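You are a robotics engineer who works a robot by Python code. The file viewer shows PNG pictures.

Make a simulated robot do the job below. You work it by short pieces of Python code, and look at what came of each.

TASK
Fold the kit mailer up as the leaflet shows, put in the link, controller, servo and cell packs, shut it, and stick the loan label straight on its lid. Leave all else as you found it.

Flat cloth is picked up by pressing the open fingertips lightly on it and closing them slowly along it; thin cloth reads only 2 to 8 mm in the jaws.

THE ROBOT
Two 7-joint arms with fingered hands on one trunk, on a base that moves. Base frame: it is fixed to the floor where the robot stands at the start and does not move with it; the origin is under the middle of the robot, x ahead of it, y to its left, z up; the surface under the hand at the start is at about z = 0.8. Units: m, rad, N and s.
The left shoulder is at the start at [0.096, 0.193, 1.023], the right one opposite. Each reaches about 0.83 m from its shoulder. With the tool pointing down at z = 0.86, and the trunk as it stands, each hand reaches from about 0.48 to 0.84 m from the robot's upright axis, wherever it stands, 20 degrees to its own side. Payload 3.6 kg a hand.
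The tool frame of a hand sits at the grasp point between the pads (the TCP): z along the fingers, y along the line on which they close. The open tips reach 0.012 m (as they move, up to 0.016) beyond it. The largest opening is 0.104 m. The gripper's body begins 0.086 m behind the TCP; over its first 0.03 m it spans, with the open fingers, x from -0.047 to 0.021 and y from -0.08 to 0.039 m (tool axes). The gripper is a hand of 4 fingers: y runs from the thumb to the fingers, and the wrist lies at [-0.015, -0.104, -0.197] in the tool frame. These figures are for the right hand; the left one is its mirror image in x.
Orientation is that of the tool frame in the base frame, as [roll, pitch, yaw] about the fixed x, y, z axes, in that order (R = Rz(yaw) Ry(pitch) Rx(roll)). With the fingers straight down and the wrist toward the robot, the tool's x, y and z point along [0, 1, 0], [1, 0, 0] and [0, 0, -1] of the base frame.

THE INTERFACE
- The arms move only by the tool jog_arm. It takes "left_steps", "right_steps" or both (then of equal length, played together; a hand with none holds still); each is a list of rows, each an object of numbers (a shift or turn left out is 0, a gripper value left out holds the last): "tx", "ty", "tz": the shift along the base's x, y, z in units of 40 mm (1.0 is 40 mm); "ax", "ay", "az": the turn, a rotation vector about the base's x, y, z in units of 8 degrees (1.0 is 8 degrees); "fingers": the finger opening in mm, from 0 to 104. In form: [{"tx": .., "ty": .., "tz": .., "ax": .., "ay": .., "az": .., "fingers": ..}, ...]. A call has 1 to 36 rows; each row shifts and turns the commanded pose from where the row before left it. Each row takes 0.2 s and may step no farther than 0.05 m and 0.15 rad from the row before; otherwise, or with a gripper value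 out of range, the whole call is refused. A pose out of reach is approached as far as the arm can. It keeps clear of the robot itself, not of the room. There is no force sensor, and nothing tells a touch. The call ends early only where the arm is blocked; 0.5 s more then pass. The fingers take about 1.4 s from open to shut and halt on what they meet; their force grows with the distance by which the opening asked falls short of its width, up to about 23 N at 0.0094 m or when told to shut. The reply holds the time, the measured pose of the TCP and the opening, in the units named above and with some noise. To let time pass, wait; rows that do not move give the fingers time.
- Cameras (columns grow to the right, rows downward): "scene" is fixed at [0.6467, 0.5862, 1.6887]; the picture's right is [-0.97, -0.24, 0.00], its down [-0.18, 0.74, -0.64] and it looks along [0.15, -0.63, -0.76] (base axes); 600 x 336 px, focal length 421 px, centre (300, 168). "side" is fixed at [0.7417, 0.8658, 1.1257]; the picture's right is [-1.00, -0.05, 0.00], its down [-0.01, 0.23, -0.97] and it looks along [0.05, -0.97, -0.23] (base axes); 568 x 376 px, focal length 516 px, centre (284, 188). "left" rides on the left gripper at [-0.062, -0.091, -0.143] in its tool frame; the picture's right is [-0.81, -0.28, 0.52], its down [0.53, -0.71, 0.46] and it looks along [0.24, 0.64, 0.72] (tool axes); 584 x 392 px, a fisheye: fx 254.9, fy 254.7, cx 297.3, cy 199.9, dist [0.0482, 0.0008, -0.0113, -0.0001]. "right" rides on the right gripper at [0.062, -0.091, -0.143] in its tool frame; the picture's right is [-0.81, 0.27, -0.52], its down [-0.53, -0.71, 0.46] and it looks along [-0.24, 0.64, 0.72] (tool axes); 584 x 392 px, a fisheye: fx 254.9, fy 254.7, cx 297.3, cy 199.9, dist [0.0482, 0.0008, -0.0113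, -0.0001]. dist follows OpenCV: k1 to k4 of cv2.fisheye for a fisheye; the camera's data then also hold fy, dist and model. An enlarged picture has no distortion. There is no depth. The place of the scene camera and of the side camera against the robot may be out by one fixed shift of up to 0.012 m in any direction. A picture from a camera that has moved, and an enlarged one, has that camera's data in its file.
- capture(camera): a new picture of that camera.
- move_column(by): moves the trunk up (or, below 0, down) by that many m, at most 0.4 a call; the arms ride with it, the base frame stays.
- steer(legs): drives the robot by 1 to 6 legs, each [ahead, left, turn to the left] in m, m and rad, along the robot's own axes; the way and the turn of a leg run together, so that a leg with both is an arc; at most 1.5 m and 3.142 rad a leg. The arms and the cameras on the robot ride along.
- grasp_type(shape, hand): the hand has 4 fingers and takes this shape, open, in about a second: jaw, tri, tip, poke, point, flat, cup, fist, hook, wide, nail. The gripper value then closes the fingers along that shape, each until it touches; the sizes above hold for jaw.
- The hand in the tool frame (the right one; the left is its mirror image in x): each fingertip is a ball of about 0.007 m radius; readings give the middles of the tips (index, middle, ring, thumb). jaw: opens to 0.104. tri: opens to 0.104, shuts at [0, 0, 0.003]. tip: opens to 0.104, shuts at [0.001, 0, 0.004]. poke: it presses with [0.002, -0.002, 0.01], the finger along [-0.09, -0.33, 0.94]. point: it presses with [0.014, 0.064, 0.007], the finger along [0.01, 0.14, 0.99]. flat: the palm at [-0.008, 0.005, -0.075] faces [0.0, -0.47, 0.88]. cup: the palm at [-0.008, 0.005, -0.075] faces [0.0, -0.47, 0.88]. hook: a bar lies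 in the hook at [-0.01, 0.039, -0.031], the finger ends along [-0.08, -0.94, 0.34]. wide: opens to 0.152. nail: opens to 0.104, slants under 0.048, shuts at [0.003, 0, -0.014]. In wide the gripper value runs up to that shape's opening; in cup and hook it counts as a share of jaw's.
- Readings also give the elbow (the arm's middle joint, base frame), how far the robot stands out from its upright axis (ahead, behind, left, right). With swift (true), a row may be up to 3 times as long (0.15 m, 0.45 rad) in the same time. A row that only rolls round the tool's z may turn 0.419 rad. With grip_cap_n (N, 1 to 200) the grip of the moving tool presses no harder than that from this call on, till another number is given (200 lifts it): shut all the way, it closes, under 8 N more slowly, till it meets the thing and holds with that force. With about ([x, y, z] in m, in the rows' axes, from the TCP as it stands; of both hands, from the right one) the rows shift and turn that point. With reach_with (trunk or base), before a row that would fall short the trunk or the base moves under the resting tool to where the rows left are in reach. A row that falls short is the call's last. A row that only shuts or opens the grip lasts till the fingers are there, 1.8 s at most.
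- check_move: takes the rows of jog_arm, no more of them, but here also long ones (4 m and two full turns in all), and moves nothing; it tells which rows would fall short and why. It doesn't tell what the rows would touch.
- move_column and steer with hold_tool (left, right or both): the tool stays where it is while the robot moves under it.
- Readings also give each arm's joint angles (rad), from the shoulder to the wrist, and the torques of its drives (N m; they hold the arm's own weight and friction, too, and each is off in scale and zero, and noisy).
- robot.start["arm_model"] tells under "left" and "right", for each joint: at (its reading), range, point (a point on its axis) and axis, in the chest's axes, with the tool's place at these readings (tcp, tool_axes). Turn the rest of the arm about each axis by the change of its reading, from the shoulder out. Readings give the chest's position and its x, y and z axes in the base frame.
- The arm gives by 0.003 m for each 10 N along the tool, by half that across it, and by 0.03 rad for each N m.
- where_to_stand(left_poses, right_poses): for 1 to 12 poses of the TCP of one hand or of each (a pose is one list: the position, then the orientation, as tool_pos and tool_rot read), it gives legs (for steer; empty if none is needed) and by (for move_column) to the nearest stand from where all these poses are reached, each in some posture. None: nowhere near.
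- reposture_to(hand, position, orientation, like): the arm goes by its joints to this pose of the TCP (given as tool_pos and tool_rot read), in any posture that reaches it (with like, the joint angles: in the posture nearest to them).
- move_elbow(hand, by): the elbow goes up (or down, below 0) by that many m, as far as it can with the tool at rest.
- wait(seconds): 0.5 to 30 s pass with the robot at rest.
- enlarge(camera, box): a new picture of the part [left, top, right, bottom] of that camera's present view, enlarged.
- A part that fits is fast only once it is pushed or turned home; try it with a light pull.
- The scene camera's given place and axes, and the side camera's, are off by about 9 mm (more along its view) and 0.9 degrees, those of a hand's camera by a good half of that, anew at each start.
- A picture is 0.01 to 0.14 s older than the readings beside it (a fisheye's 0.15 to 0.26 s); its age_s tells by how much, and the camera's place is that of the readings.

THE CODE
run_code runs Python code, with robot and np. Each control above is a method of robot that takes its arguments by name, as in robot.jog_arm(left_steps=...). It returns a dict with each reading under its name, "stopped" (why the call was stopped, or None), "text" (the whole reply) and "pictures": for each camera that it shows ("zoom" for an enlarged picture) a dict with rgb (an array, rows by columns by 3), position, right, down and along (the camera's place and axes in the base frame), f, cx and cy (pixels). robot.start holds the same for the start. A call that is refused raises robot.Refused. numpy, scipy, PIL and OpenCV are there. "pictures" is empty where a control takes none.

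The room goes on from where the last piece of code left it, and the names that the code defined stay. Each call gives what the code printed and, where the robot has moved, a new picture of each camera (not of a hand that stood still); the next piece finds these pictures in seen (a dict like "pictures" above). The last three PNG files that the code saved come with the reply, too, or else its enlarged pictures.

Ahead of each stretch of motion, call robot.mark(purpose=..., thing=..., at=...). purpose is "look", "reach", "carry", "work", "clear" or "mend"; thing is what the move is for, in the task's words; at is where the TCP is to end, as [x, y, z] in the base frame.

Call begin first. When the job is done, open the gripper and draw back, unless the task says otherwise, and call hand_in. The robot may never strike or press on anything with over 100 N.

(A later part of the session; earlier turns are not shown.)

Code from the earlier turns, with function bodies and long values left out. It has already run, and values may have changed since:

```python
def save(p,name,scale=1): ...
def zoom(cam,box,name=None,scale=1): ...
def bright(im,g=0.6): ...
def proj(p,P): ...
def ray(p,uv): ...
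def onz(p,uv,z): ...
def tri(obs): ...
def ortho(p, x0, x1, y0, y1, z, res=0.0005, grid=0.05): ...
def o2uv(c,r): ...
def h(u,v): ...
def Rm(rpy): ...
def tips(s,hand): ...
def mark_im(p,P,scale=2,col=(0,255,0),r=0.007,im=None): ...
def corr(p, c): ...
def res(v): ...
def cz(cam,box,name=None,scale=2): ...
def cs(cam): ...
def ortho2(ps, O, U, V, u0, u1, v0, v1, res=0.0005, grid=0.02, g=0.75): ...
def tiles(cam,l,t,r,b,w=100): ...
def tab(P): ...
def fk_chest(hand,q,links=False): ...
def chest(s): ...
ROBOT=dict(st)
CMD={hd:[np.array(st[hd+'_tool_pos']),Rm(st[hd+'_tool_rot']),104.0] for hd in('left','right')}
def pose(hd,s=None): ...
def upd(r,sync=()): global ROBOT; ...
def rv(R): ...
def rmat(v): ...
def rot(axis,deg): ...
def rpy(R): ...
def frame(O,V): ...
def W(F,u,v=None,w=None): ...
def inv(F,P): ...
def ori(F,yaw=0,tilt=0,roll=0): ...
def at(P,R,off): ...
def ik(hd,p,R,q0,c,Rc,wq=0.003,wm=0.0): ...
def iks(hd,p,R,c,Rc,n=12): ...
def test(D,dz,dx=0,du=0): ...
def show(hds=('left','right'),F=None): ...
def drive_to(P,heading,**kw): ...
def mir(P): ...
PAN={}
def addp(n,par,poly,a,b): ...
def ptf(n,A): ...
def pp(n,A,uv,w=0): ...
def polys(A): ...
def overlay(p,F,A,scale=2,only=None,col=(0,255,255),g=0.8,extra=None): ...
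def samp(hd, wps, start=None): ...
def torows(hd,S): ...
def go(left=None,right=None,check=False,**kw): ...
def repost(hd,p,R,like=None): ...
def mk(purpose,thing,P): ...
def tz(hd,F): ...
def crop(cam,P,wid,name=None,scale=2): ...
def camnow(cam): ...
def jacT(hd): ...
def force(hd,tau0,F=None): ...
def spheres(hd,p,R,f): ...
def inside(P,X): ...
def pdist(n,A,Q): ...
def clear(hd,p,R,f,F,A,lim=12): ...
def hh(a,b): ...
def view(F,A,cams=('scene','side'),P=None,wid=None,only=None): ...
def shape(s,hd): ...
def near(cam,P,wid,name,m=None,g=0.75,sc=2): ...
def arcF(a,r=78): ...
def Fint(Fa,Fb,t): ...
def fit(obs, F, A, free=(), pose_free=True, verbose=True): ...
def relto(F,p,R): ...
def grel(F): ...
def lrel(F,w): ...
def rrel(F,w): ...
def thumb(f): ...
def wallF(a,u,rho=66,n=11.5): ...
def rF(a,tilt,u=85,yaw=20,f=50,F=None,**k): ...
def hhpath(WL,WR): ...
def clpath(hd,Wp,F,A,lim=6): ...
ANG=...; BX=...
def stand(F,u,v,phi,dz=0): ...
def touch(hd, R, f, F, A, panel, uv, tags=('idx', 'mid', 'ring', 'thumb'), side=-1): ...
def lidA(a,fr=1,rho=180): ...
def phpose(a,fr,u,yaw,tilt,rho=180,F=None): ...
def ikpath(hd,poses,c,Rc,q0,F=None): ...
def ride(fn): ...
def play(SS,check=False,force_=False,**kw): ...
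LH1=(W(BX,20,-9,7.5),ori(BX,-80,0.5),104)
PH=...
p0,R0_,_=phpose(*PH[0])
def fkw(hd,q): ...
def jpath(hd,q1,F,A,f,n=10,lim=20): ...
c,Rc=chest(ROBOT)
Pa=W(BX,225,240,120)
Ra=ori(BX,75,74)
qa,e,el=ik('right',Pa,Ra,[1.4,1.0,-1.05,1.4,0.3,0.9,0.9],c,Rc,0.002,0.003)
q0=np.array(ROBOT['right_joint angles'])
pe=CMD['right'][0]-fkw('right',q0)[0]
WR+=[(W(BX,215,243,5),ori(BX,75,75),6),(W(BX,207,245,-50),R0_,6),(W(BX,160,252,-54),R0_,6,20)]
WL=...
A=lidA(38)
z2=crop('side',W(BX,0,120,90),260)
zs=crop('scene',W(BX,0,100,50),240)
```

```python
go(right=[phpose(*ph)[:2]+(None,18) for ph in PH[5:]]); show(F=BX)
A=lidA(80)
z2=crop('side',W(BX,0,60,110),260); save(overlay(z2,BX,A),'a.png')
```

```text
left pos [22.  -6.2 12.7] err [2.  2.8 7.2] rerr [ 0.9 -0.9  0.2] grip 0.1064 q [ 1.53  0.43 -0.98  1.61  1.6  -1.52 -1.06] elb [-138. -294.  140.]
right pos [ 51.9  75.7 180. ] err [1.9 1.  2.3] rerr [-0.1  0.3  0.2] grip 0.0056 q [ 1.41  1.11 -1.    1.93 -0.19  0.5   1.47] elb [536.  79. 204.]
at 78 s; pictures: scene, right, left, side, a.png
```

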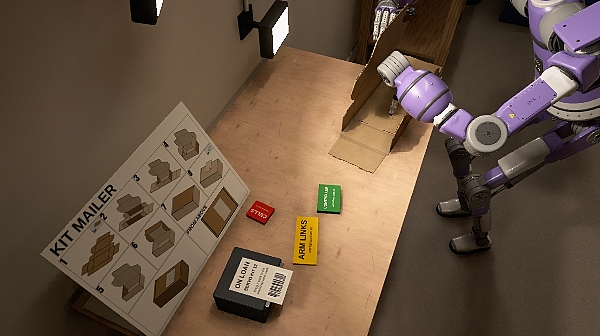

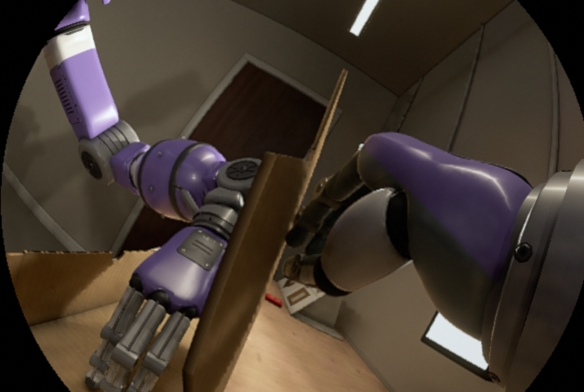

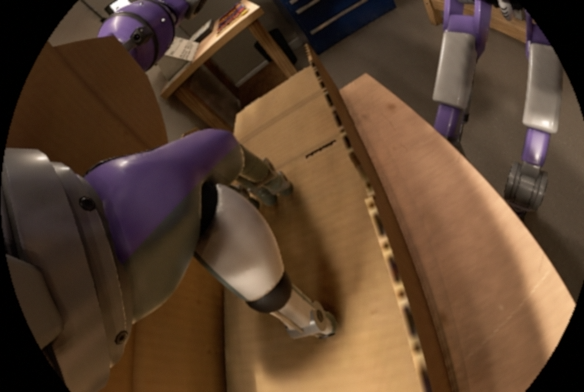

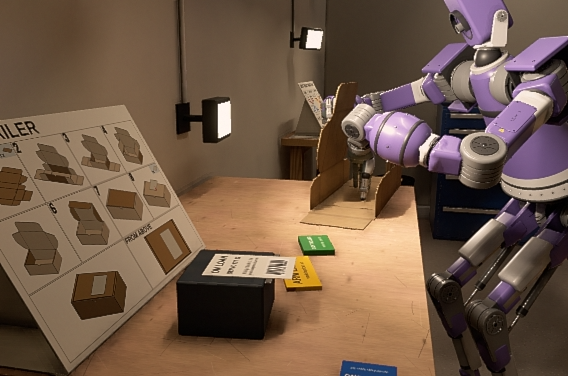

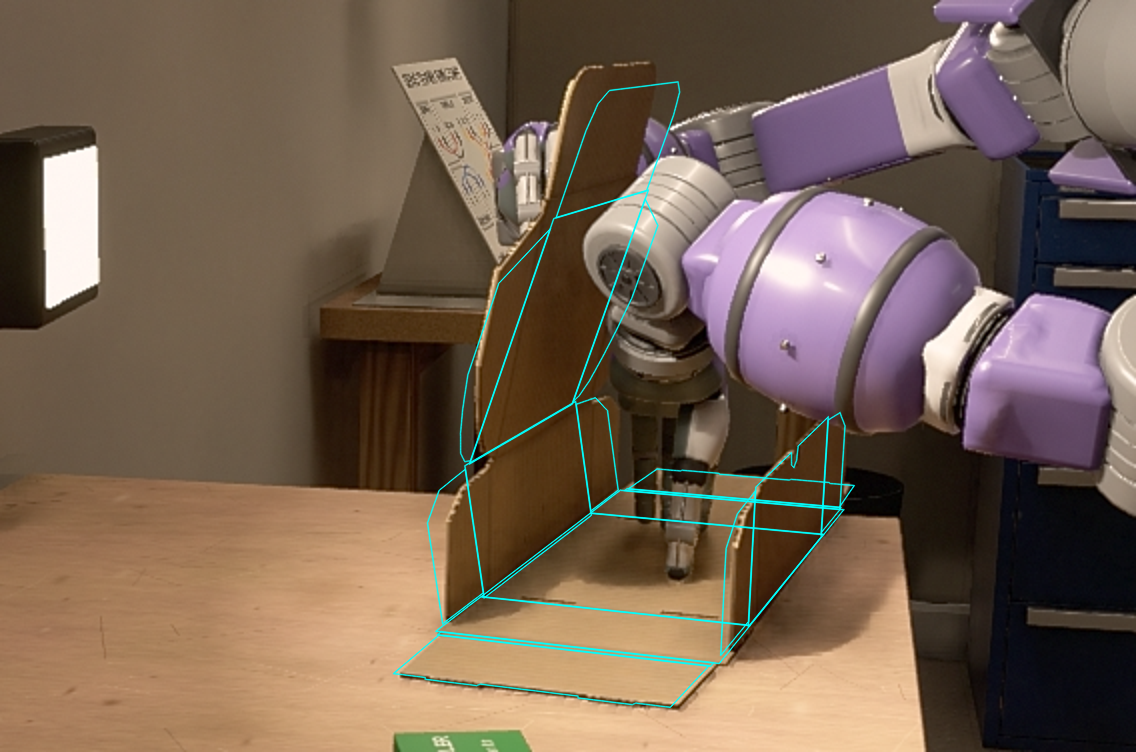

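```python
mk('clear','kit mailer back wall',phpose(33,0,75,103,73)[0])
go(right=[phpose(*ph)[:2]+(None,30) for ph in [(66,0.7,55,107,63),(50,0.3,62,106,69),(33,0,75,103,73)]]); show(F=BX)
A=lidA(38,0)
z2=crop('side',W(BX,0,100,90),260); save(overlay(z2,BX,A),'a.png')
zs=crop('scene',W(BX,0,100,50),240); save(overlay(zs,BX,A),'b.png')
```

```text
left pos [21.8 -6.1 12.5] err [1.8 2.9 7. ] rerr [ 0.8 -0.7  0.1] grip 0.0955 q [ 1.53  0.43 -0.98  1.6   1.6  -1.52 -1.06] elb [-141. -288.  144.]
right pos [ 75.1 247.6  67.5] err [0.1 0.3 0.5] rerr [-0.3  0.1 -0.1] grip 0.0056 q [ 1.36  0.65 -0.85  0.74 -0.07  1.35  1.14] elb [417.  72. 128.]
at 81 s; pictures: scene, right, left, side, a.png, b.png
```

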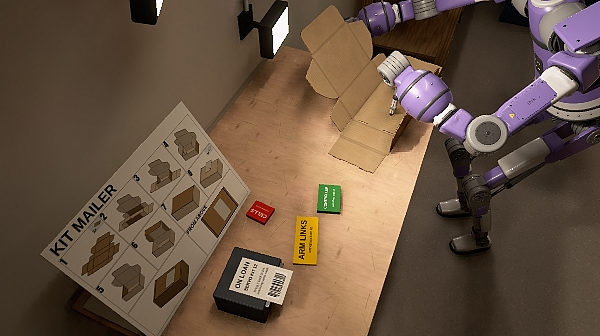

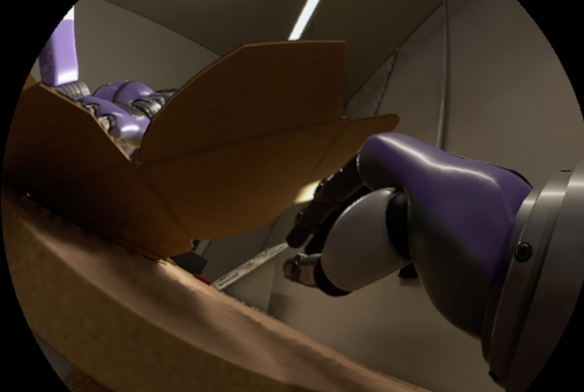

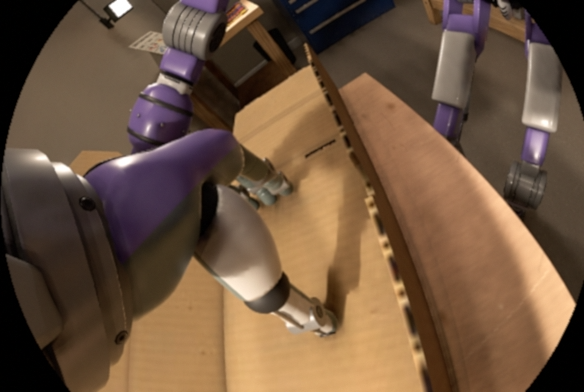

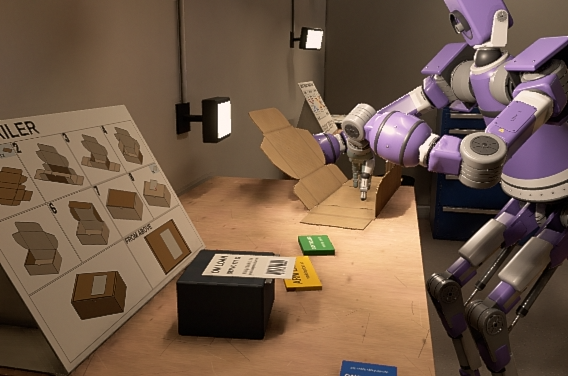

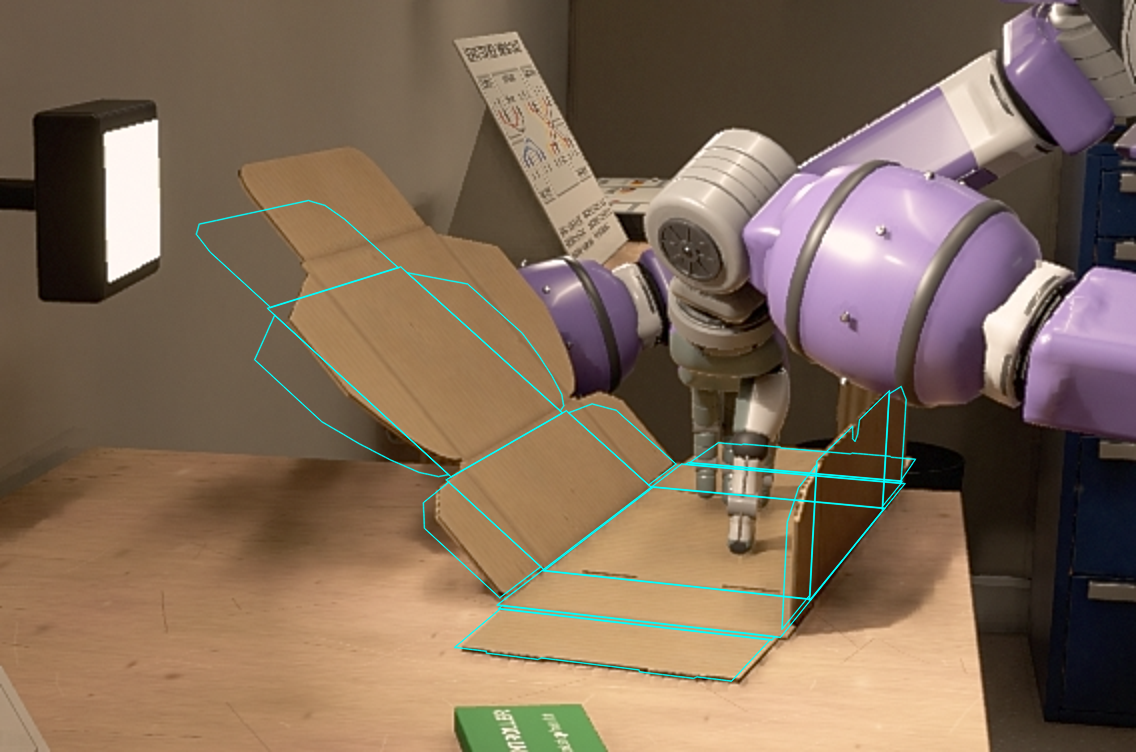

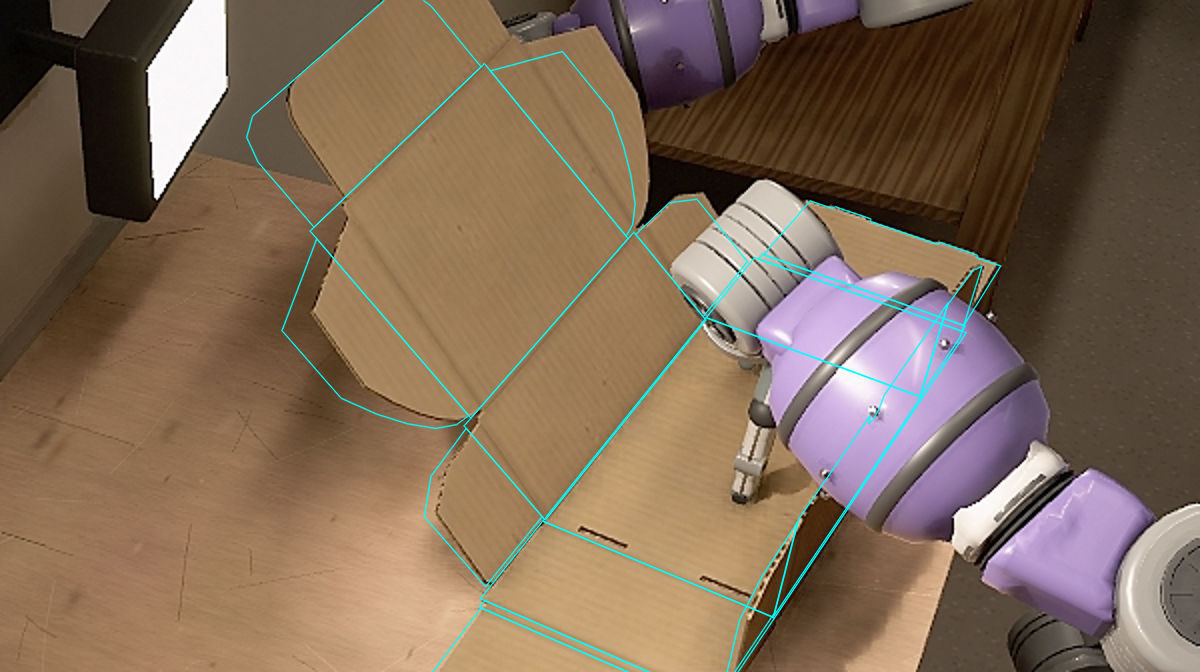

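```python
ANG.update(B=40,lid=8,eBL=8,eBR=8,dL=8,dR=8,eFL=3,eFR=3)
LH2=(W(BX,-236,-2,6.5),ori(BX,-18,-0.5),104)
WL=[(W(BX,20,-9,26),None,104,20),(W(BX,-140,0,30),ori(BX,-62,0),104),(W(BX,-236,-2,26),LH2[1],104),LH2+(8,)]
clpath('left',WL,BX,ANG)
mk('reach','kit mailer side panel',LH2[0])
go(left=WL); show(F=BX); print(tz('left',BX))
def lidA(a,fr=1,rho=180): 
    A=dict(ANG); A['B']=a; A['lid']=8+fr*14; return A
PH2=[(42,0.2,70,105,72),(52,0.5,58,106,70),(66,0.9,50,107,64),(84,1,45,108,58),(100,1,40,108,55),(112,1,35,108,54),(122,1,32,108,54)]
for ph in PH2:
    p,R,A=phpose(*ph); print(ph[0],inv(BX,p).round(),clear('right',p,R,6,BX,A,8),'|',clear('left',*CMD['left'],BX,A,15))
go(right=[phpose(*ph)[:2] for ph in PH2],check=True)
```

```text
left 0 idx-base:4 mid-base:4 thumb-base:4
  left 14 idx-TL:3 idx-IL:0 mid-IL:-0 ring-IL:4 thumb-IL:2 mid-table:2
  left 15 idx-SL:5 idx-TL:-1 idx-IL:-6 mid-IL:-7 ring-IL:-3 thumb-IL:-4 mid-table:-4
left pos [-235.8   -0.6   13.2] err [0.2 1.4 6.7] rerr [ 1.5 -0.2  0.2] grip 0.1013 q [ 1.53  0.72 -0.82  1.32  1.42 -1.18 -0.62] elb [-187. -368.  174.]
right pos [ 76.7 247.6  67.7] err [1.7 0.3 0.7] rerr [-0.2  0.   0.1] grip 0.0056 q [ 1.36  0.65 -0.85  0.73 -0.08  1.35  1.13] elb [417.  73. 127.]
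[[-211.8   52.1   11.4]
 [-228.3   56.7   11. ]
 [-242.9   65.    13.8]
 [-252.7  -56.7   10.3]]
42 [ 70. 220. 114.] idx-lid:-7 mid-lid:2 idx-tuck:-1 mid-tuck:1 idx-dR:-7 | idx-SL:5 idx-TL:-1 idx-IL:-6 mid-IL:-7 ring-IL:-3 thumb-IL:-4 mid-table:-4
52 [ 58. 188. 145.] idx-lid:-3 idx-tuck:-2 idx-dR:3 | idx-SL:5 idx-TL:-1 idx-IL:-6 mid-IL:-7 ring-IL:-3 thumb-IL:-4 mid-table:-4
66 [ 50. 133. 171.] idx-lid:0 idx-tuck:4 | idx-SL:5 idx-TL:-1 idx-IL:-6 mid-IL:-7 ring-IL:-3 thumb-IL:-4 mid-table:-4
84 [ 45.  73. 179.] idx-lid:0 thumb-lid:5 | idx-SL:5 idx-TL:-1 idx-IL:-6 mid-IL:-7 ring-IL:-3 thumb-IL:-4 mid-table:-4
100 [ 40.  21. 170.] idx-lid:0 thumb-lid:-0 | idx-SL:5 idx-TL:-1 idx-IL:-6 mid-IL:-7 ring-IL:-3 thumb-IL:-4 mid-table:-4
112 [ 35. -12. 155.] idx-lid:4 thumb-lid:0 | idx-SL:5 idx-TL:-1 idx-IL:-6 mid-IL:-7 ring-IL:-3 thumb-IL:-4 mid-table:-4
122 [ 32. -37. 139.] idx-lid:7 thumb-lid:-0 | idx-SL:5 idx-TL:-1 idx-IL:-6 mid-IL:-7 ring-IL:-3 thumb-IL:-4 mid-table:-4
13 rows: every row is in reach
at 85 s; pictures: scene, left, side
```

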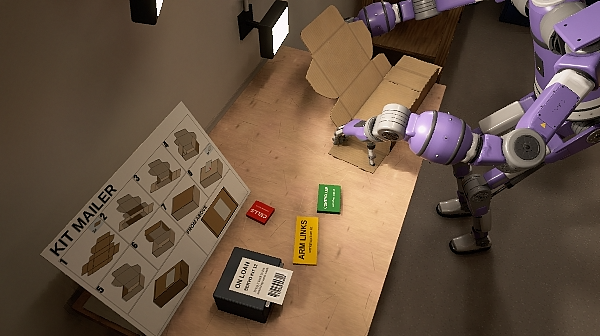

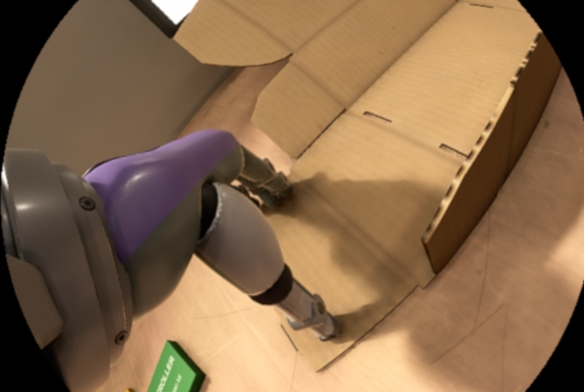

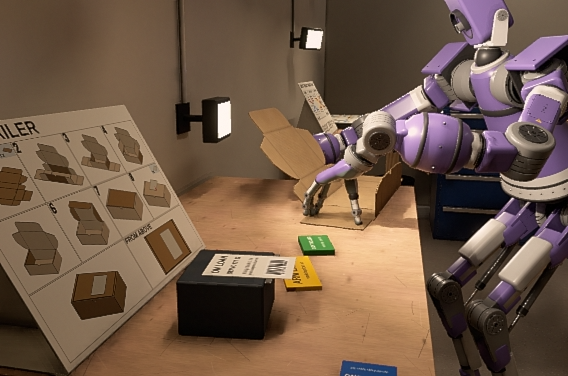

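```python
mk('work','kit mailer back wall',phpose(*PH2[-1])[0])
go(right=[phpose(*ph)[:2]+(None,22) for ph in PH2]); show(F=BX)
A=lidA(122)
z2=crop('side',W(BX,0,0,100),240); save(overlay(z2,BX,A),'a.png')
zs=crop('scene',W(BX,0,0,50),200); save(overlay(zs,BX,A),'b.png')
```

```text
left pos [-236.9    0.9   12.6] err [-0.9  2.9  6.1] rerr [ 1.7 -0.1  0.3] grip 0.0938 q [ 1.53  0.72 -0.82  1.32  1.42 -1.18 -0.62] elb [-183. -367.  171.]
right pos [ 35.4 -38.2 139.4] err [ 3.4 -1.2  0.8] rerr [-0.   0.2 -0.2] grip 0.0059 q [ 1.35  1.06 -1.15  2.25 -0.29  0.12  1.4 ] elb [528.  76. 181.]
at 89 s; pictures: scene, right, left, side, a.png, b.png
```

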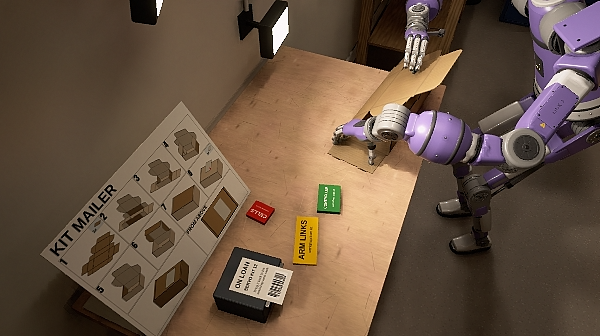

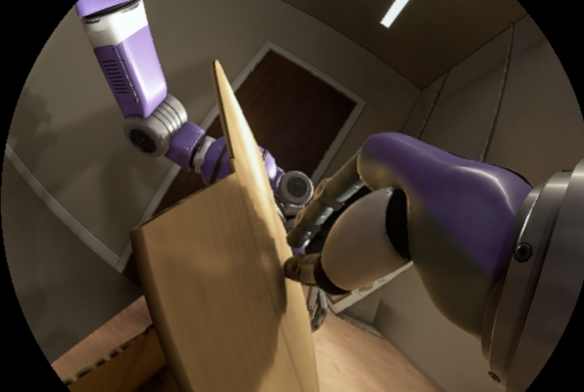

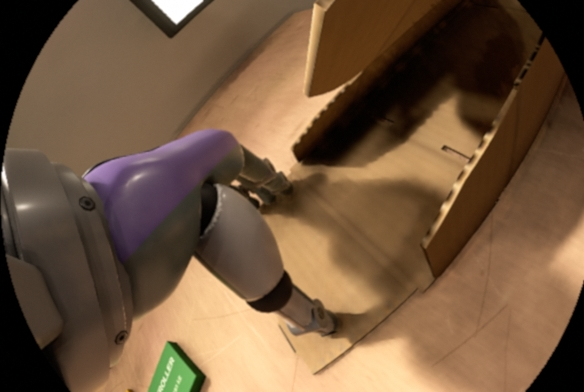

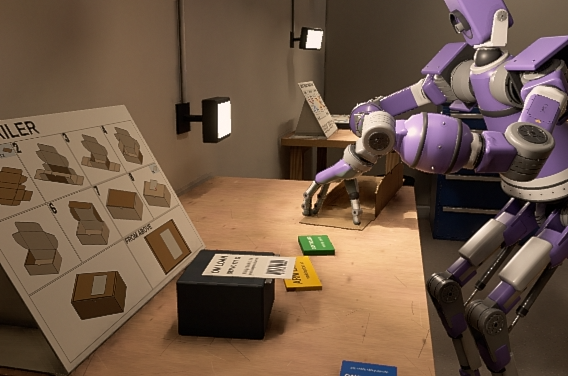

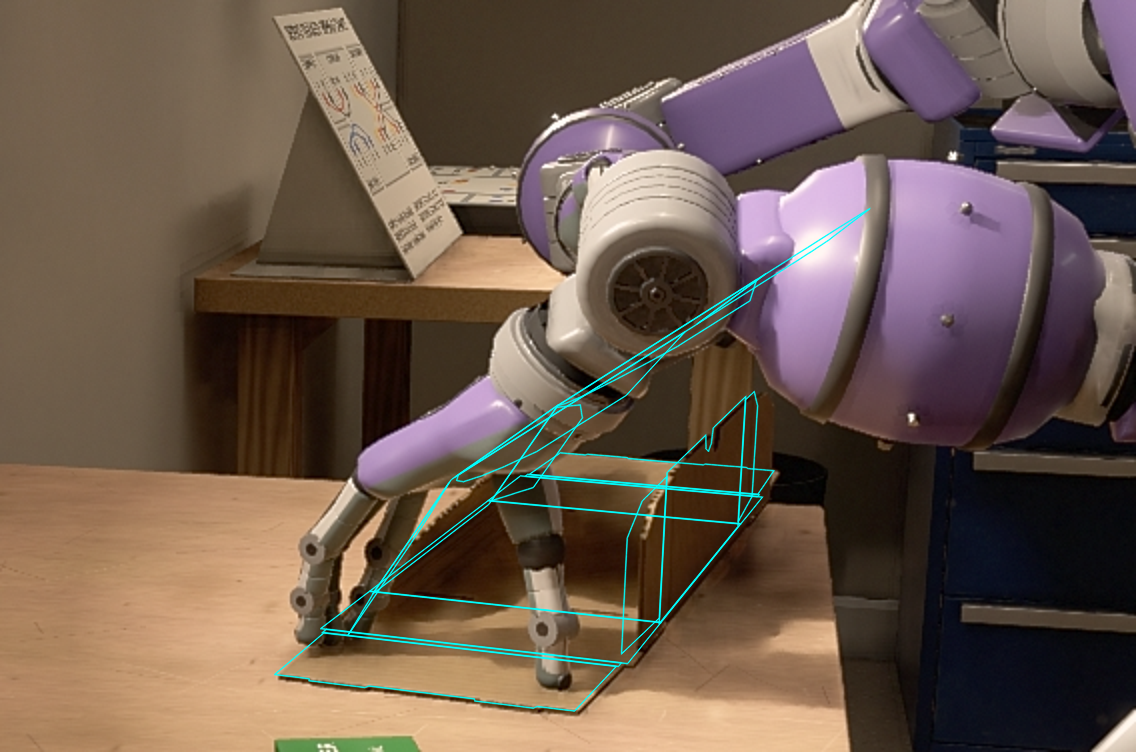

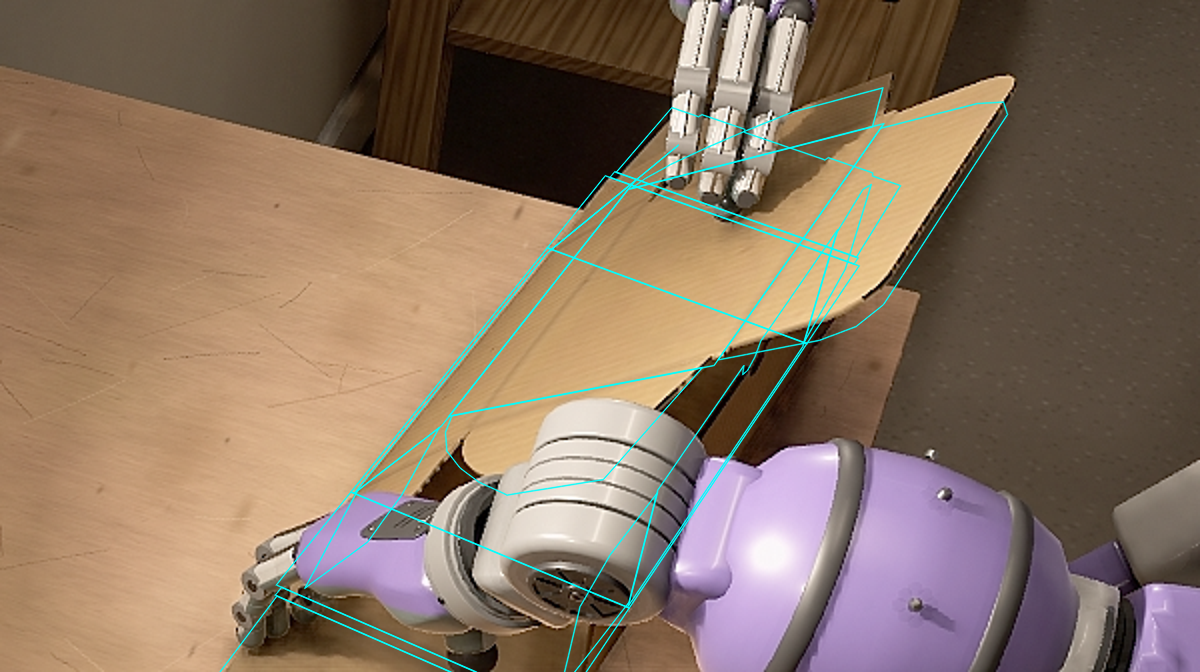

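```python
WR=[phpose(*ph)[:2]+(None,35) for ph in [(108,0.6,45,108,54),(92,0.2,70,106,56),(76,0,130,102,58)]]+[(W(BX,200,140,110),ori(BX,95,58))]
mk('clear','kit mailer back wall',WR[-1][0])
go(right=WR); show(F=BX)
A=lidA(86,0)
z2=crop('side',W(BX,0,30,130),260); save(overlay(z2,BX,A),'a.png')
zs=crop('scene',W(BX,0,30,100),220); save(overlay(zs,BX,A),'b.png')
zr=cz('right',[0,40,350,390]); save(overlay(zr,BX,A),'c.png')
```

```text
left pos [-236.5    2.4   13.6] err [-0.5  4.4  7.1] rerr [ 1.8 -0.2  0.5] grip 0.1072 q [ 1.53  0.71 -0.82  1.33  1.42 -1.18 -0.61] elb [-182. -366.  170.]
right pos [201.1 139.2 109.6] err [ 1.1 -0.8 -0.4] rerr [ 0.1  0.1 -0. ] grip 0.0055 q [ 0.83  1.5  -0.78  1.88  0.44  0.8   0.76] elb [629.  27. 265.]
at 92 s; pictures: scene, right, side, a.png, b.png, c.png
```

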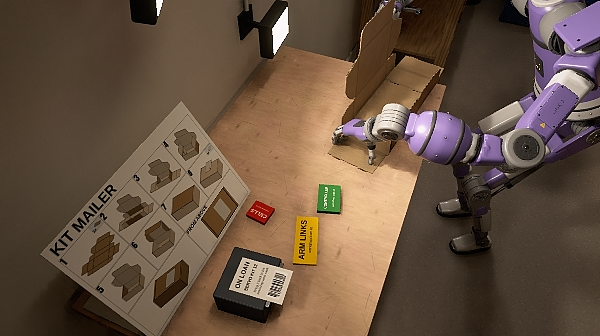

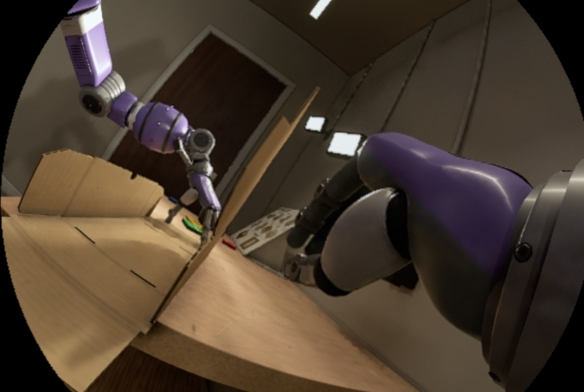

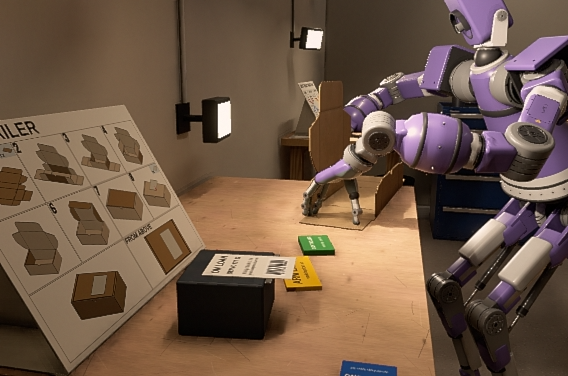

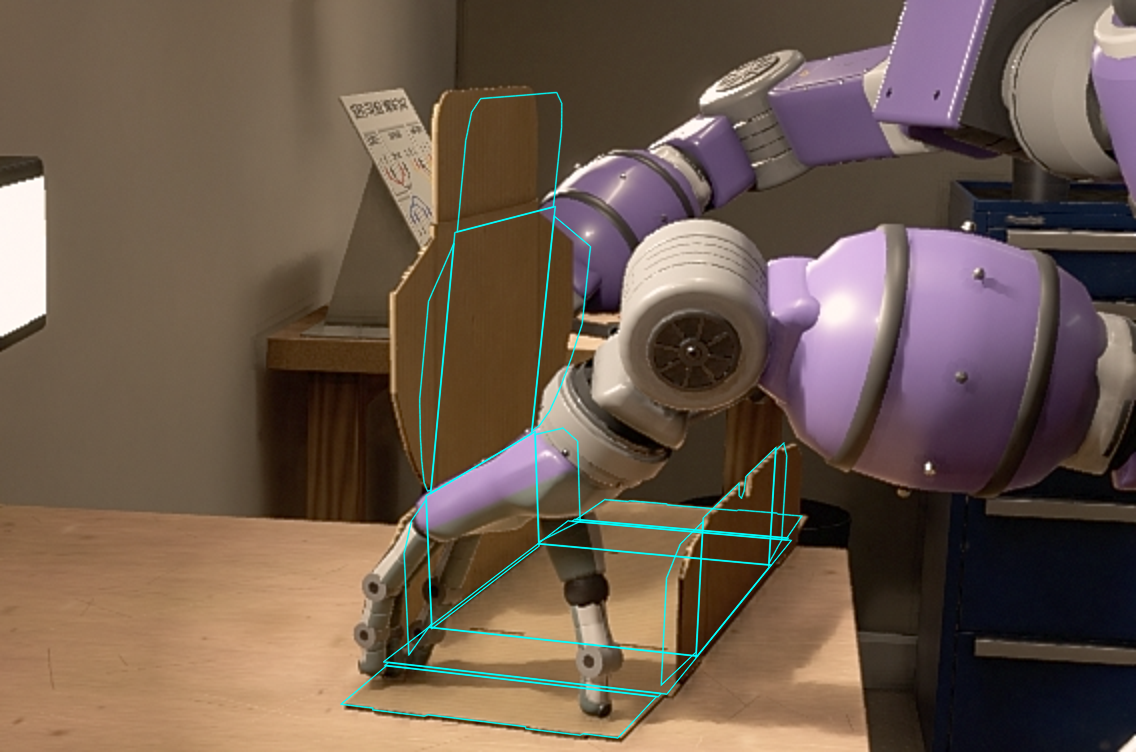

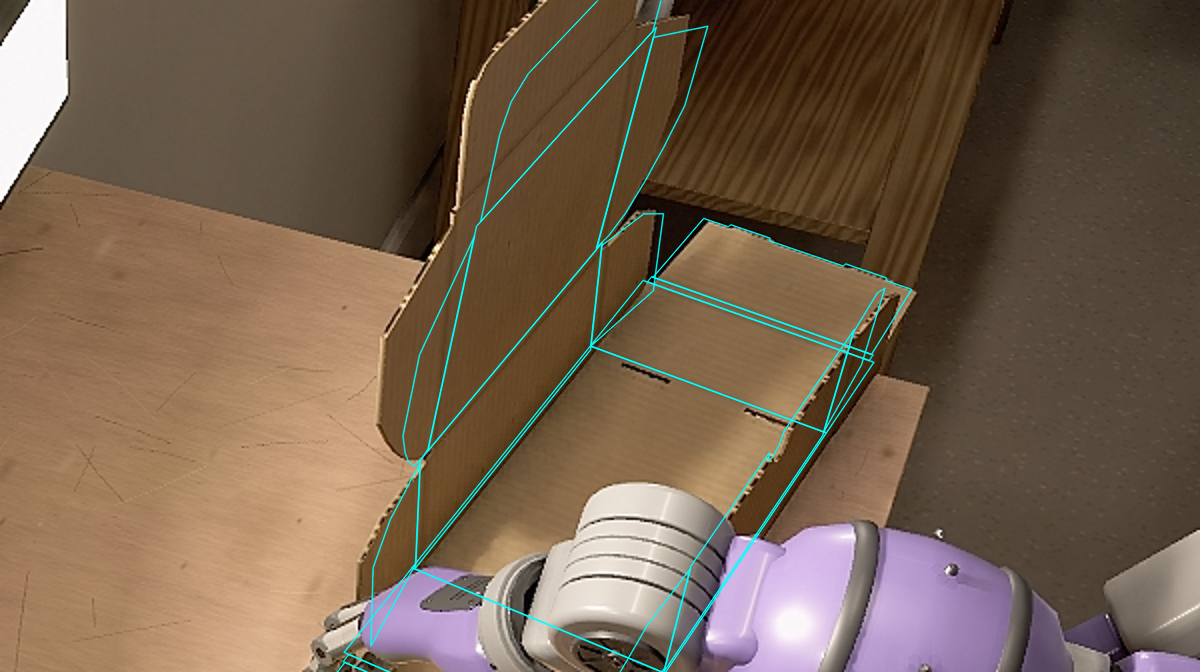

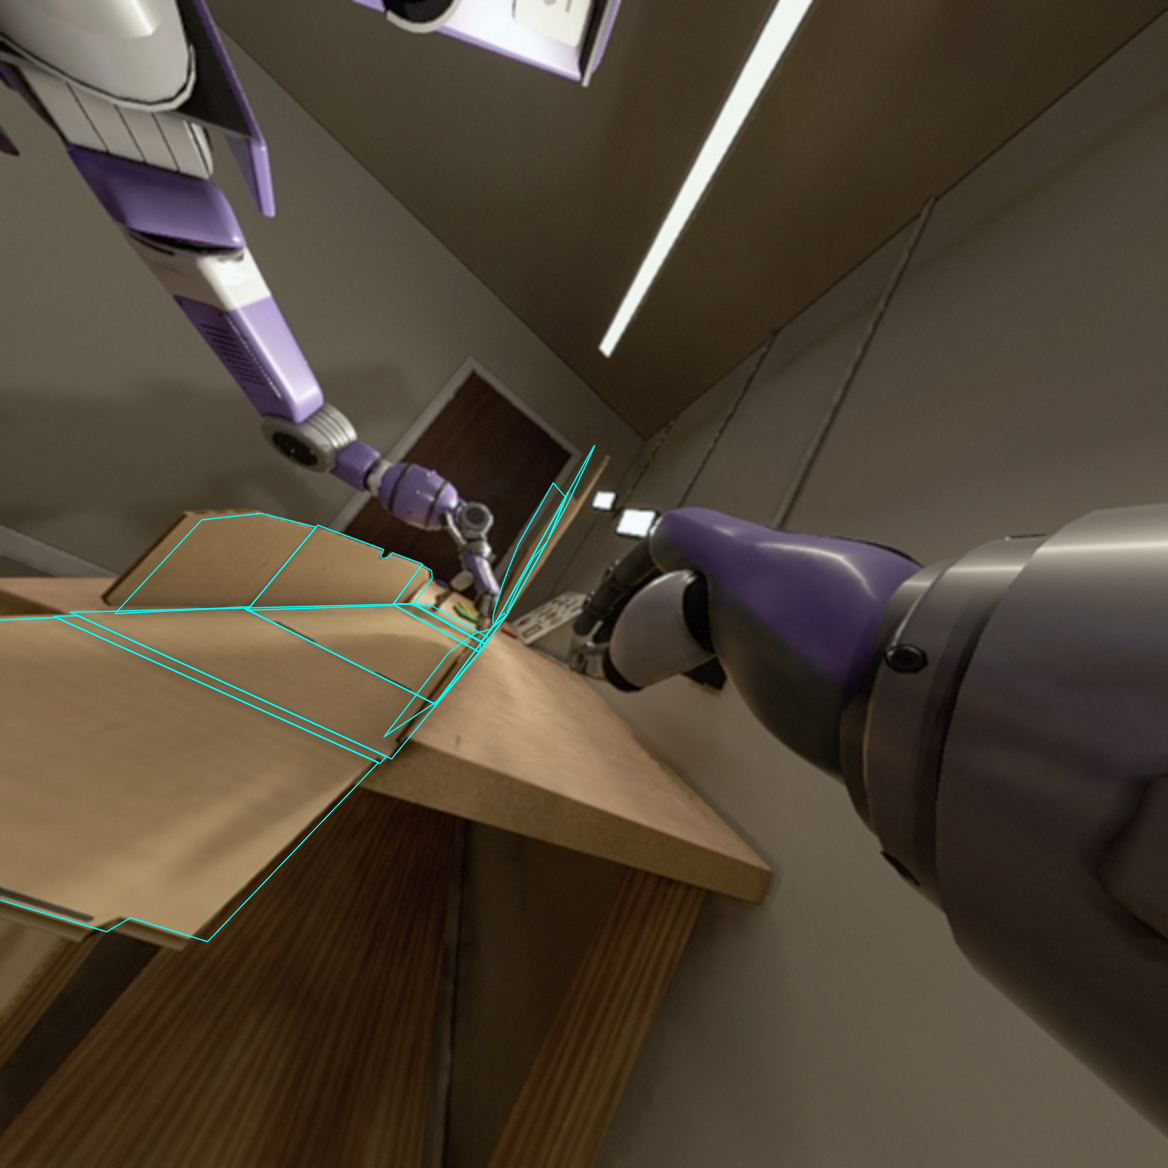

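```python
HZ=-0.5
def ptf(n,A):
    p=PAN[n]
    if p['par'] is None: return np.eye(3),np.zeros(3)
    R,t=ptf(p['par'],A); a=np.r_[p['a'],HZ]; d=np.r_[p['b']-p['a'],0]
    Ri=rot(d,A.get(n,0)); return R@Ri,R@(a-Ri@a)+t
ANG=dict(F=90,B=86,lid=4)
BX,ANG=fit([(zs,'dL',(-176,272),(383,338)),(zs,'dL',(-176,220),(381,424)),(zs,'lid',(-107.5,302),(457,211)),(zs,'dR',(176,272),(688,17)),(zs,'B',(116,154),(601,245)),(zs,'eBR',(188,136),(656,212)),(zs,'eFR',(188,-137),(893,294)),(zs,'base',(280,-71),(914,293)),(zs,'base',(118,77),(592,347)),(zs,'base',(-118,77),(416,568)),
 (z2,'dL',(-176,272),(394,292)),(z2,'dL',(-176,220),(395,390)),(z2,'base',(-280,71),(343,704)),(z2,'base',(-280,-71),(620,736)),(z2,'eFL',(-188,-137),(679,578)),(z2,'tuck',(-82,374),(449,91)),(zr,'eFR',(188,-137),(187,512))],BX,ANG,['F','B','lid','dL','dR','eBR','eFR','eFL','tuck'])
print(ANG)
save(overlay(z2,BX,ANG),'a.png');save(overlay(zs,BX,ANG),'b.png')
```

```text
fit [-0.2 -1.9 -0.1 90.2 85.9  3.   0.7  5.4  3.3 -0.4 -0.7  0.3] res mm [ 1.1  0.9 -1.6  0.1 -1.5  2.6  0.2 -0.5  1.7 -2.   0.4 -1.3  1.9 -2.1
  0.3 -1.9  0.5 -0.2 -1.1  0.3  0.3  2.1 -0.3  1.9  0.1  0.   0.1  0.9
  0.  -0.1 -0.   2.3  1.3 -1.3] table [-175.4  141.5    2.5] -9.5
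{'F': np.float64(90.15210286138777), 'B': np.float64(85.94518881620505), 'lid': np.float64(2.9962008059867604), 'dL': np.float64(0.7476948345580852), 'dR': np.float64(5.431591266621645), 'eBR': np.float64(3.2956398238618325), 'eFR': np.float64(-0.3914584584868215), 'eFL': np.float64(-0.7087993550201773), 'tuck': np.float64(0.3330198162898965)}
at 92 s; pictures: a.png, b.png
```

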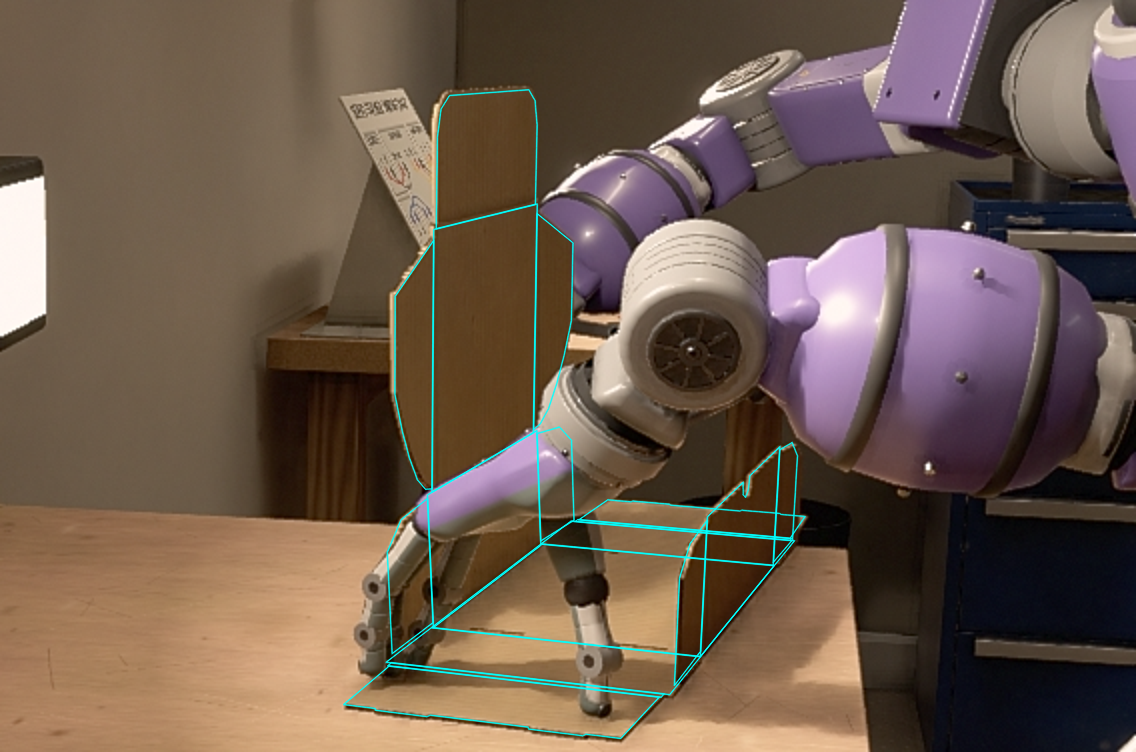

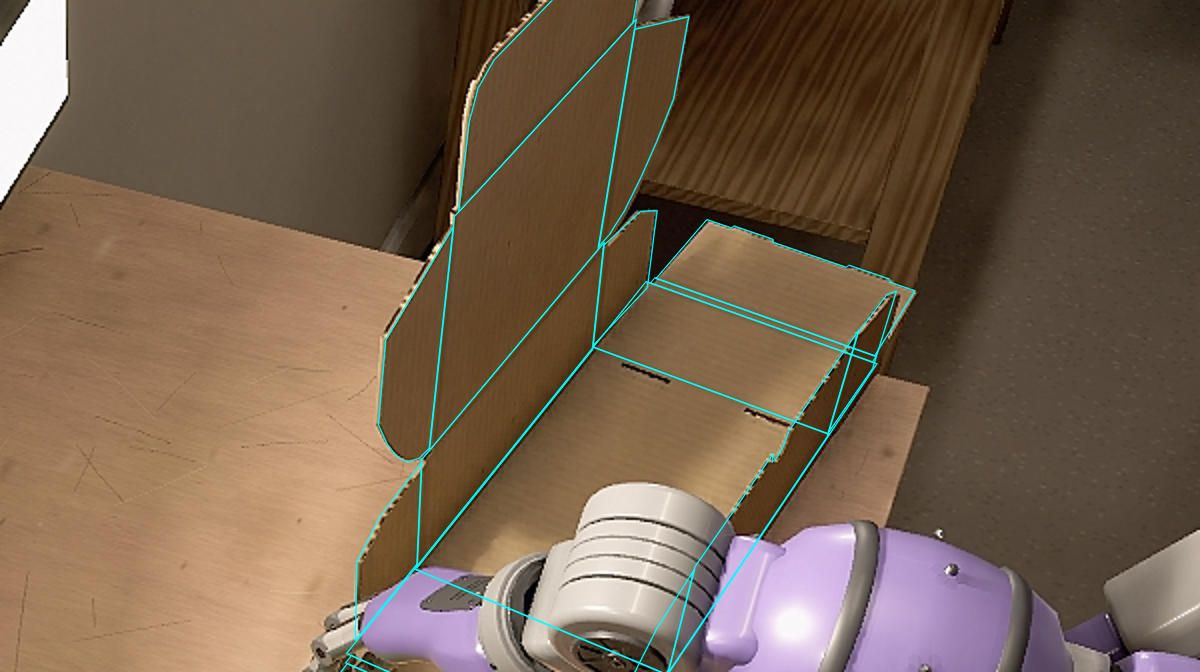

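```python
SHP={'left':'jaw','right':'tip'}
def spheres(hd,p,R,f):
    s=1 if hd=='right' else -1; y=f/2+7; out=[]
    def cap(a,b,r0,r1,tag):
        a=np.array(a,float);b=np.array(b,float); n=max(2,int(np.linalg.norm(b-a)/6)+1)
        for t in np.linspace(0,1,n): out.append((a+(b-a)*t,r0+(r1-r0)*t,tag))
    k=1-min(f,104)/104; tp=SHP[hd]=='tip'
    for x,zt,bul,tag in((7,3.5,1+12*k,'idx'),(-11,4,13+8*k,'mid'),(-28,0,9+8*k,'ring')):
        m=np.array([x,32,-78.])
        if tp and tag!='idx':
            cap(m,(x,38,-37),10,9,tag);cap((x,38,-37),(x,12,-34),9,8,tag);cap((x,12,-34),(x+2,-4,-47),8,8,tag); continue
        t=np.array([1 if tp else x,y,zt]); md=(m+t)/2+[0,bul,0]
        cap(m,md,11,9,tag);cap(md,t,9,8,tag)
    m=np.array([0,-30,-93.]);t=np.array([0,-y,2.5]); md=(m+t)/2+[0,-12*k,0]
    cap(m,md,17,12,'thumb');cap(md,t,10,9,'thumb')
    for x in(3,-29): cap((x,20,-88),(x,-40,-135),18,20,'palm')
    cap((-15,-62,-143),(-15,-104,-198),38,52,'wrist'); cap((62,-91,-143),(66,-102,-156),20,22,'cam'); cap((62,-91,-143),(10,-65,-140),10,10,'cam')
    C=np.array([o[0] for o in out])*[s,1,1]
    return p+C@R.T/1000,np.array([o[1] for o in out]),np.array([o[2] for o in out])
def earpose(hd,ear,th,yaw,tilt,rho=54,w=50,roll=0,gap=0,F=None,wall=0):
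    F=F or BX; A=dict(ANG); A[ear]=th; A[ear[1]]=ANG[ear[1]]+wall; s=1 if ear[2]=='R' else -1; t=1 if ear[1]=='B' else -1
    R=ori(F,s*yaw,tilt,s*roll); p=touch(hd,R,6,F,A,ear,(s*(116+rho),t*(77+w)),tags=('idx','thumb'))
    n=-F['M']@ptf(ear,A)[0][:,2]
    return p+n*gap/1000,R,A
EB=[(0,98,55,58,42),(25,95,52,57,42),(50,90,46,56,44),(75,82,40,55,47),(100,74,36,54,50),(122,66,34,54,52),(142,62,33,54,52)]
EF=[(0,40,25,54,46),(25,48,25,54,46),(50,58,25,53,48),(75,70,25,52,51),(100,85,27,52,53),(122,98,28,52,54),(142,106,29,52,54)]
LH3=(W(BX,-38,-8,7),ori(BX,-72,0),104)
for e in EB:
    p,R,A=earpose('right','eBR',*e); print(e[0],inv(BX,p).round(),clear('right',p,R,6,BX,A,12),'|',hh(LH3,(p,R,6)))
old=dict(ANG); ANG['eBR']=95
for e in EF:
    p,R,A=earpose('right','eFR',*e); print(e[0],inv(BX,p).round(),clear('right',p,R,6,BX,A,12),'|',hh(LH3,(p,R,6)))
ANG.update(old)
print(clear('left',*LH3,BX,ANG,20))
c,Rc=chest(ROBOT)
ikpath('right',[earpose('right','eBR',*e)[:2] for e in EB]+[earpose('right','eFR',*e)[:2] for e in EF],c,Rc,ROBOT['right_joint angles']);
```

```text
0 [174.  95.  40.] idx-eBR:1 thumb-eBR:5 | mid/idx:151
25 [174.  70.  42.] idx-eBR:-0 thumb-eBR:7 | mid/idx:142
50 [166.  49.  46.] idx-eBR:-0 thumb-eBR:11 ring-dR:6 | mid/idx:128
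75 [149.  32.  50.] idx-eBR:-0 ring-dR:9 | mid/idx:109
100 [126.  24.  53.] idx-eBR:0 | mid/idx:86
122 [104.  24.  55.] idx-eBR:0 | mid/idx:65
142 [85. 33. 55.] ring-lid:11 idx-eBR:0 | mid/idx:48
0 [170. -95.  46.] idx-eFR:0 mid-eFR:10 | idx/idx:158
25 [174. -73.  45.] idx-eFR:0 | idx/idx:151
50 [168. -51.  47.] idx-eFR:0 | idx/idx:137
75 [152. -33.  50.] idx-eFR:1 | idx/idx:118
100 [129. -22.  52.] idx-eFR:1 | idx/idx:95
122 [107. -21.  53.] idx-eFR:1 | idx/idx:75
142 [ 88. -28.  53.] idx-eFR:1 | idx/ring:53
idx-base:-4 mid-base:-5 ring-base:-1 thumb-base:-4 thumb-SL:14 mid-table:-3
    0.0 [ 0.81  1.34 -0.87  1.88  0.29  0.71  0.71] [615.  29. 214.]
    0.0 [ 0.71  1.4  -0.82  2.04  0.45  0.57  0.53] [626.  24. 231.]
    0.1 [ 0.56  1.44 -0.68  2.23  0.75  0.31  0.23] [633.  19. 241.]
    0.4 [ 0.97  1.44 -1.1   2.42  2.16  0.29 -1.13] [623.  31. 245.]
    2.4 [ 1.32  1.33 -1.43  2.51  2.7   0.59 -1.62] [593.  53. 228.]
    10.6 [ 1.46  1.16 -1.54  2.51  2.82  0.88 -1.68] [550.  75. 206.]
    1.2 [ 1.75  1.05 -1.81  2.51  2.86  1.09 -1.57] [506. 101. 225.]
    65.6 [ 0.55  0.38 -1.4   2.51  2.02  1.73 -2.17] [ 476. -131.    0.]
    85.1 [ 0.37  0.54 -1.12  2.51  2.16  1.32 -2.14] [ 540. -134.   23.]
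    87.7 [ 0.42  0.89 -0.81  2.51  2.65  0.89 -2.08] [592. -55.  86.]
    60.9 [ 1.66  1.26 -1.82  2.51  2.86  0.7  -1.65] [567.  74. 236.]
    17.2 [ 2.22  1.23 -2.28  2.51  2.86  0.48 -1.58] [553.  90. 291.]
    0.2 [ 2.39  1.14 -2.39  2.43  2.71  0.26 -1.42] [529. 101. 316.]
    0.1 [ 2.32  1.07 -2.29  2.33  2.43  0.11 -1.15] [508. 109. 312.]
at 92 s; pictures: none, as the robot has not moved
```

```python
c,Rc,P,hdg=stand(BX,0,-470,0)
EB=[(0,93,46,60,42),(25,92,46,58,42),(50,88,44,56,44),(75,82,40,55,47),(100,74,36,54,50),(122,66,34,54,52),(142,62,33,54,52)]
EF=[(0,56,25,54,46),(25,60,25,54,46),(50,66,25,53,48),(75,74,25,52,51),(100,85,27,52,53),(122,98,28,52,54),(142,106,29,52,54)]
for e in EB[:2]:
    p,R,A=earpose('right','eBR',*e); print(e[0],inv(BX,p).round(),clear('right',p,R,6,BX,A,12))
for e in EF[:2]:
    p,R,A=earpose('right','eFR',*e); print(e[0],inv(BX,p).round(),clear('right',p,R,6,BX,A,12))
ikpath('right',[earpose('right','eBR',*e)[:2] for e in EB]+[earpose('right','eFR',*e)[:2] for e in EF],c,Rc,ROBOT['right_joint angles']);
ikpath('left',[LH3[:2]],c,Rc,ROBOT['left_joint angles']);
WL=[(W(BX,-232,-2,35),None,104,25),(W(BX,-200,-10,105),ori(BX,-24,0)),(W(BX,-20,-35,108),ori(BX,-36,0))]
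clpath('left',WL,BX,ANG,12); hhpath(WL,None); go(left=WL,check=True)
def ridepath(P,hdg,F,A,n=6,lim=15):
    x,y,th=ROBOT['robot x, y, heading']; d=np.array([P[0]-x,P[1]-y]); dth=hdg-th
    Am=lambda a: np.array([[np.sin(a),-(1-np.cos(a))],[1-np.cos(a),np.sin(a)]])/a if abs(a)>1e-5 else np.eye(2)
    b=np.linalg.solve(Am(dth),d); out=[]
    for t in np.linspace(0,1,n+1):
        o=np.r_[np.array([x,y])+Am(dth*t)@b*t,0]; Rz=rot([0,0,1],np.degrees(dth*t))
        out.append(lambda p,R,o=o,Rz=Rz:(o+Rz@(p-[x,y,0]),Rz@R))
    return out
for T in ridepath(P,hdg,BX,ANG):
    l=T(*WL[-1][:2]); r_=T(*CMD['right'][:2]); print(inv(BX,l[0]).round(),clear('left',*l,104,BX,ANG,20),'|',inv(BX,r_[0]).round(),clear('right',*r_,6,BX,ANG,20))
```

```text
0 [176.  95.  40.] idx-eBR:1 thumb-eBR:5
25 [175.  70.  42.] idx-eBR:0 thumb-eBR:8
0 [170. -92.  46.] idx-eFR:0 mid-eFR:7 ring-eFR:12 thumb-eFR:9
25 [173. -72.  45.] idx-eFR:0 mid-eFR:11
    0.2 [ 1.68  0.7  -1.33  0.75 -0.32  1.55  1.28] [ 371. -153.  191.]
    0.0 [ 1.62  0.83 -1.3   1.01 -0.31  1.42  1.3 ] [ 405. -183.  191.]
    0.0 [ 1.57  0.97 -1.28  1.29 -0.32  1.2   1.34] [ 434. -215.  198.]
    0.0 [ 1.54  1.09 -1.28  1.56 -0.38  0.94  1.44] [ 456. -242.  210.]
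    0.0 [ 1.56  1.16 -1.31  1.8  -0.49  0.63  1.6 ] [ 468. -258.  222.]
    0.0 [ 1.66  1.18 -1.45  1.95 -0.63  0.36  1.81] [ 470. -256.  234.]
    0.1 [ 1.84  1.14 -1.66  2.   -0.71  0.18  1.95] [ 463. -237.  249.]
    0.3 [ 1.58  1.63 -1.53  2.39 -1.18  0.17  2.31] [ 506. -376.  293.]
    0.0 [ 1.53  1.56 -1.42  2.29 -0.92  0.29  2.07] [ 504. -358.  284.]
    0.0 [ 1.53  1.46 -1.35  2.16 -0.85  0.44  1.99] [ 500. -332.  268.]
    0.0 [ 1.57  1.33 -1.3   2.04 -0.82  0.61  1.94] [ 489. -298.  250.]
    0.0 [ 1.58  1.18 -1.27  1.88 -0.75  0.82  1.81] [ 471. -260.  229.]
    0.0 [ 1.63  1.02 -1.27  1.73 -0.73  1.05  1.72] [ 445. -221.  215.]
    0.0 [ 1.65  0.93 -1.28  1.66 -0.72  1.15  1.67] [ 427. -199.  208.]
    0.0 [ 1.43  0.7  -1.    1.99  1.23 -1.19 -0.2 ] [-376. -185.  144.]
  left 0 idx-TL:10 idx-IL:9 mid-IL:8 thumb-IL:10 mid-table:11
rows 11 1 hands min idx/idx:201 at 10
11 rows: every row is in reach
[-20. -35. 108.] thumb-F:18 | [200. 142. 110.] 
[-26. -33. 108.] thumb-F:18 | [212. 120. 110.] 
[-32. -30. 108.] thumb-F:19 | [221.  96. 110.] 
[-38. -26. 108.]  | [228.  71. 110.] 
[-43. -22. 108.]  | [231.  46. 110.] 
[-47. -17. 108.]  | [232.  20. 110.] 
[-52. -12. 108.]  | [231.  -5. 110.]
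at 92 s; pictures: scene, side
```

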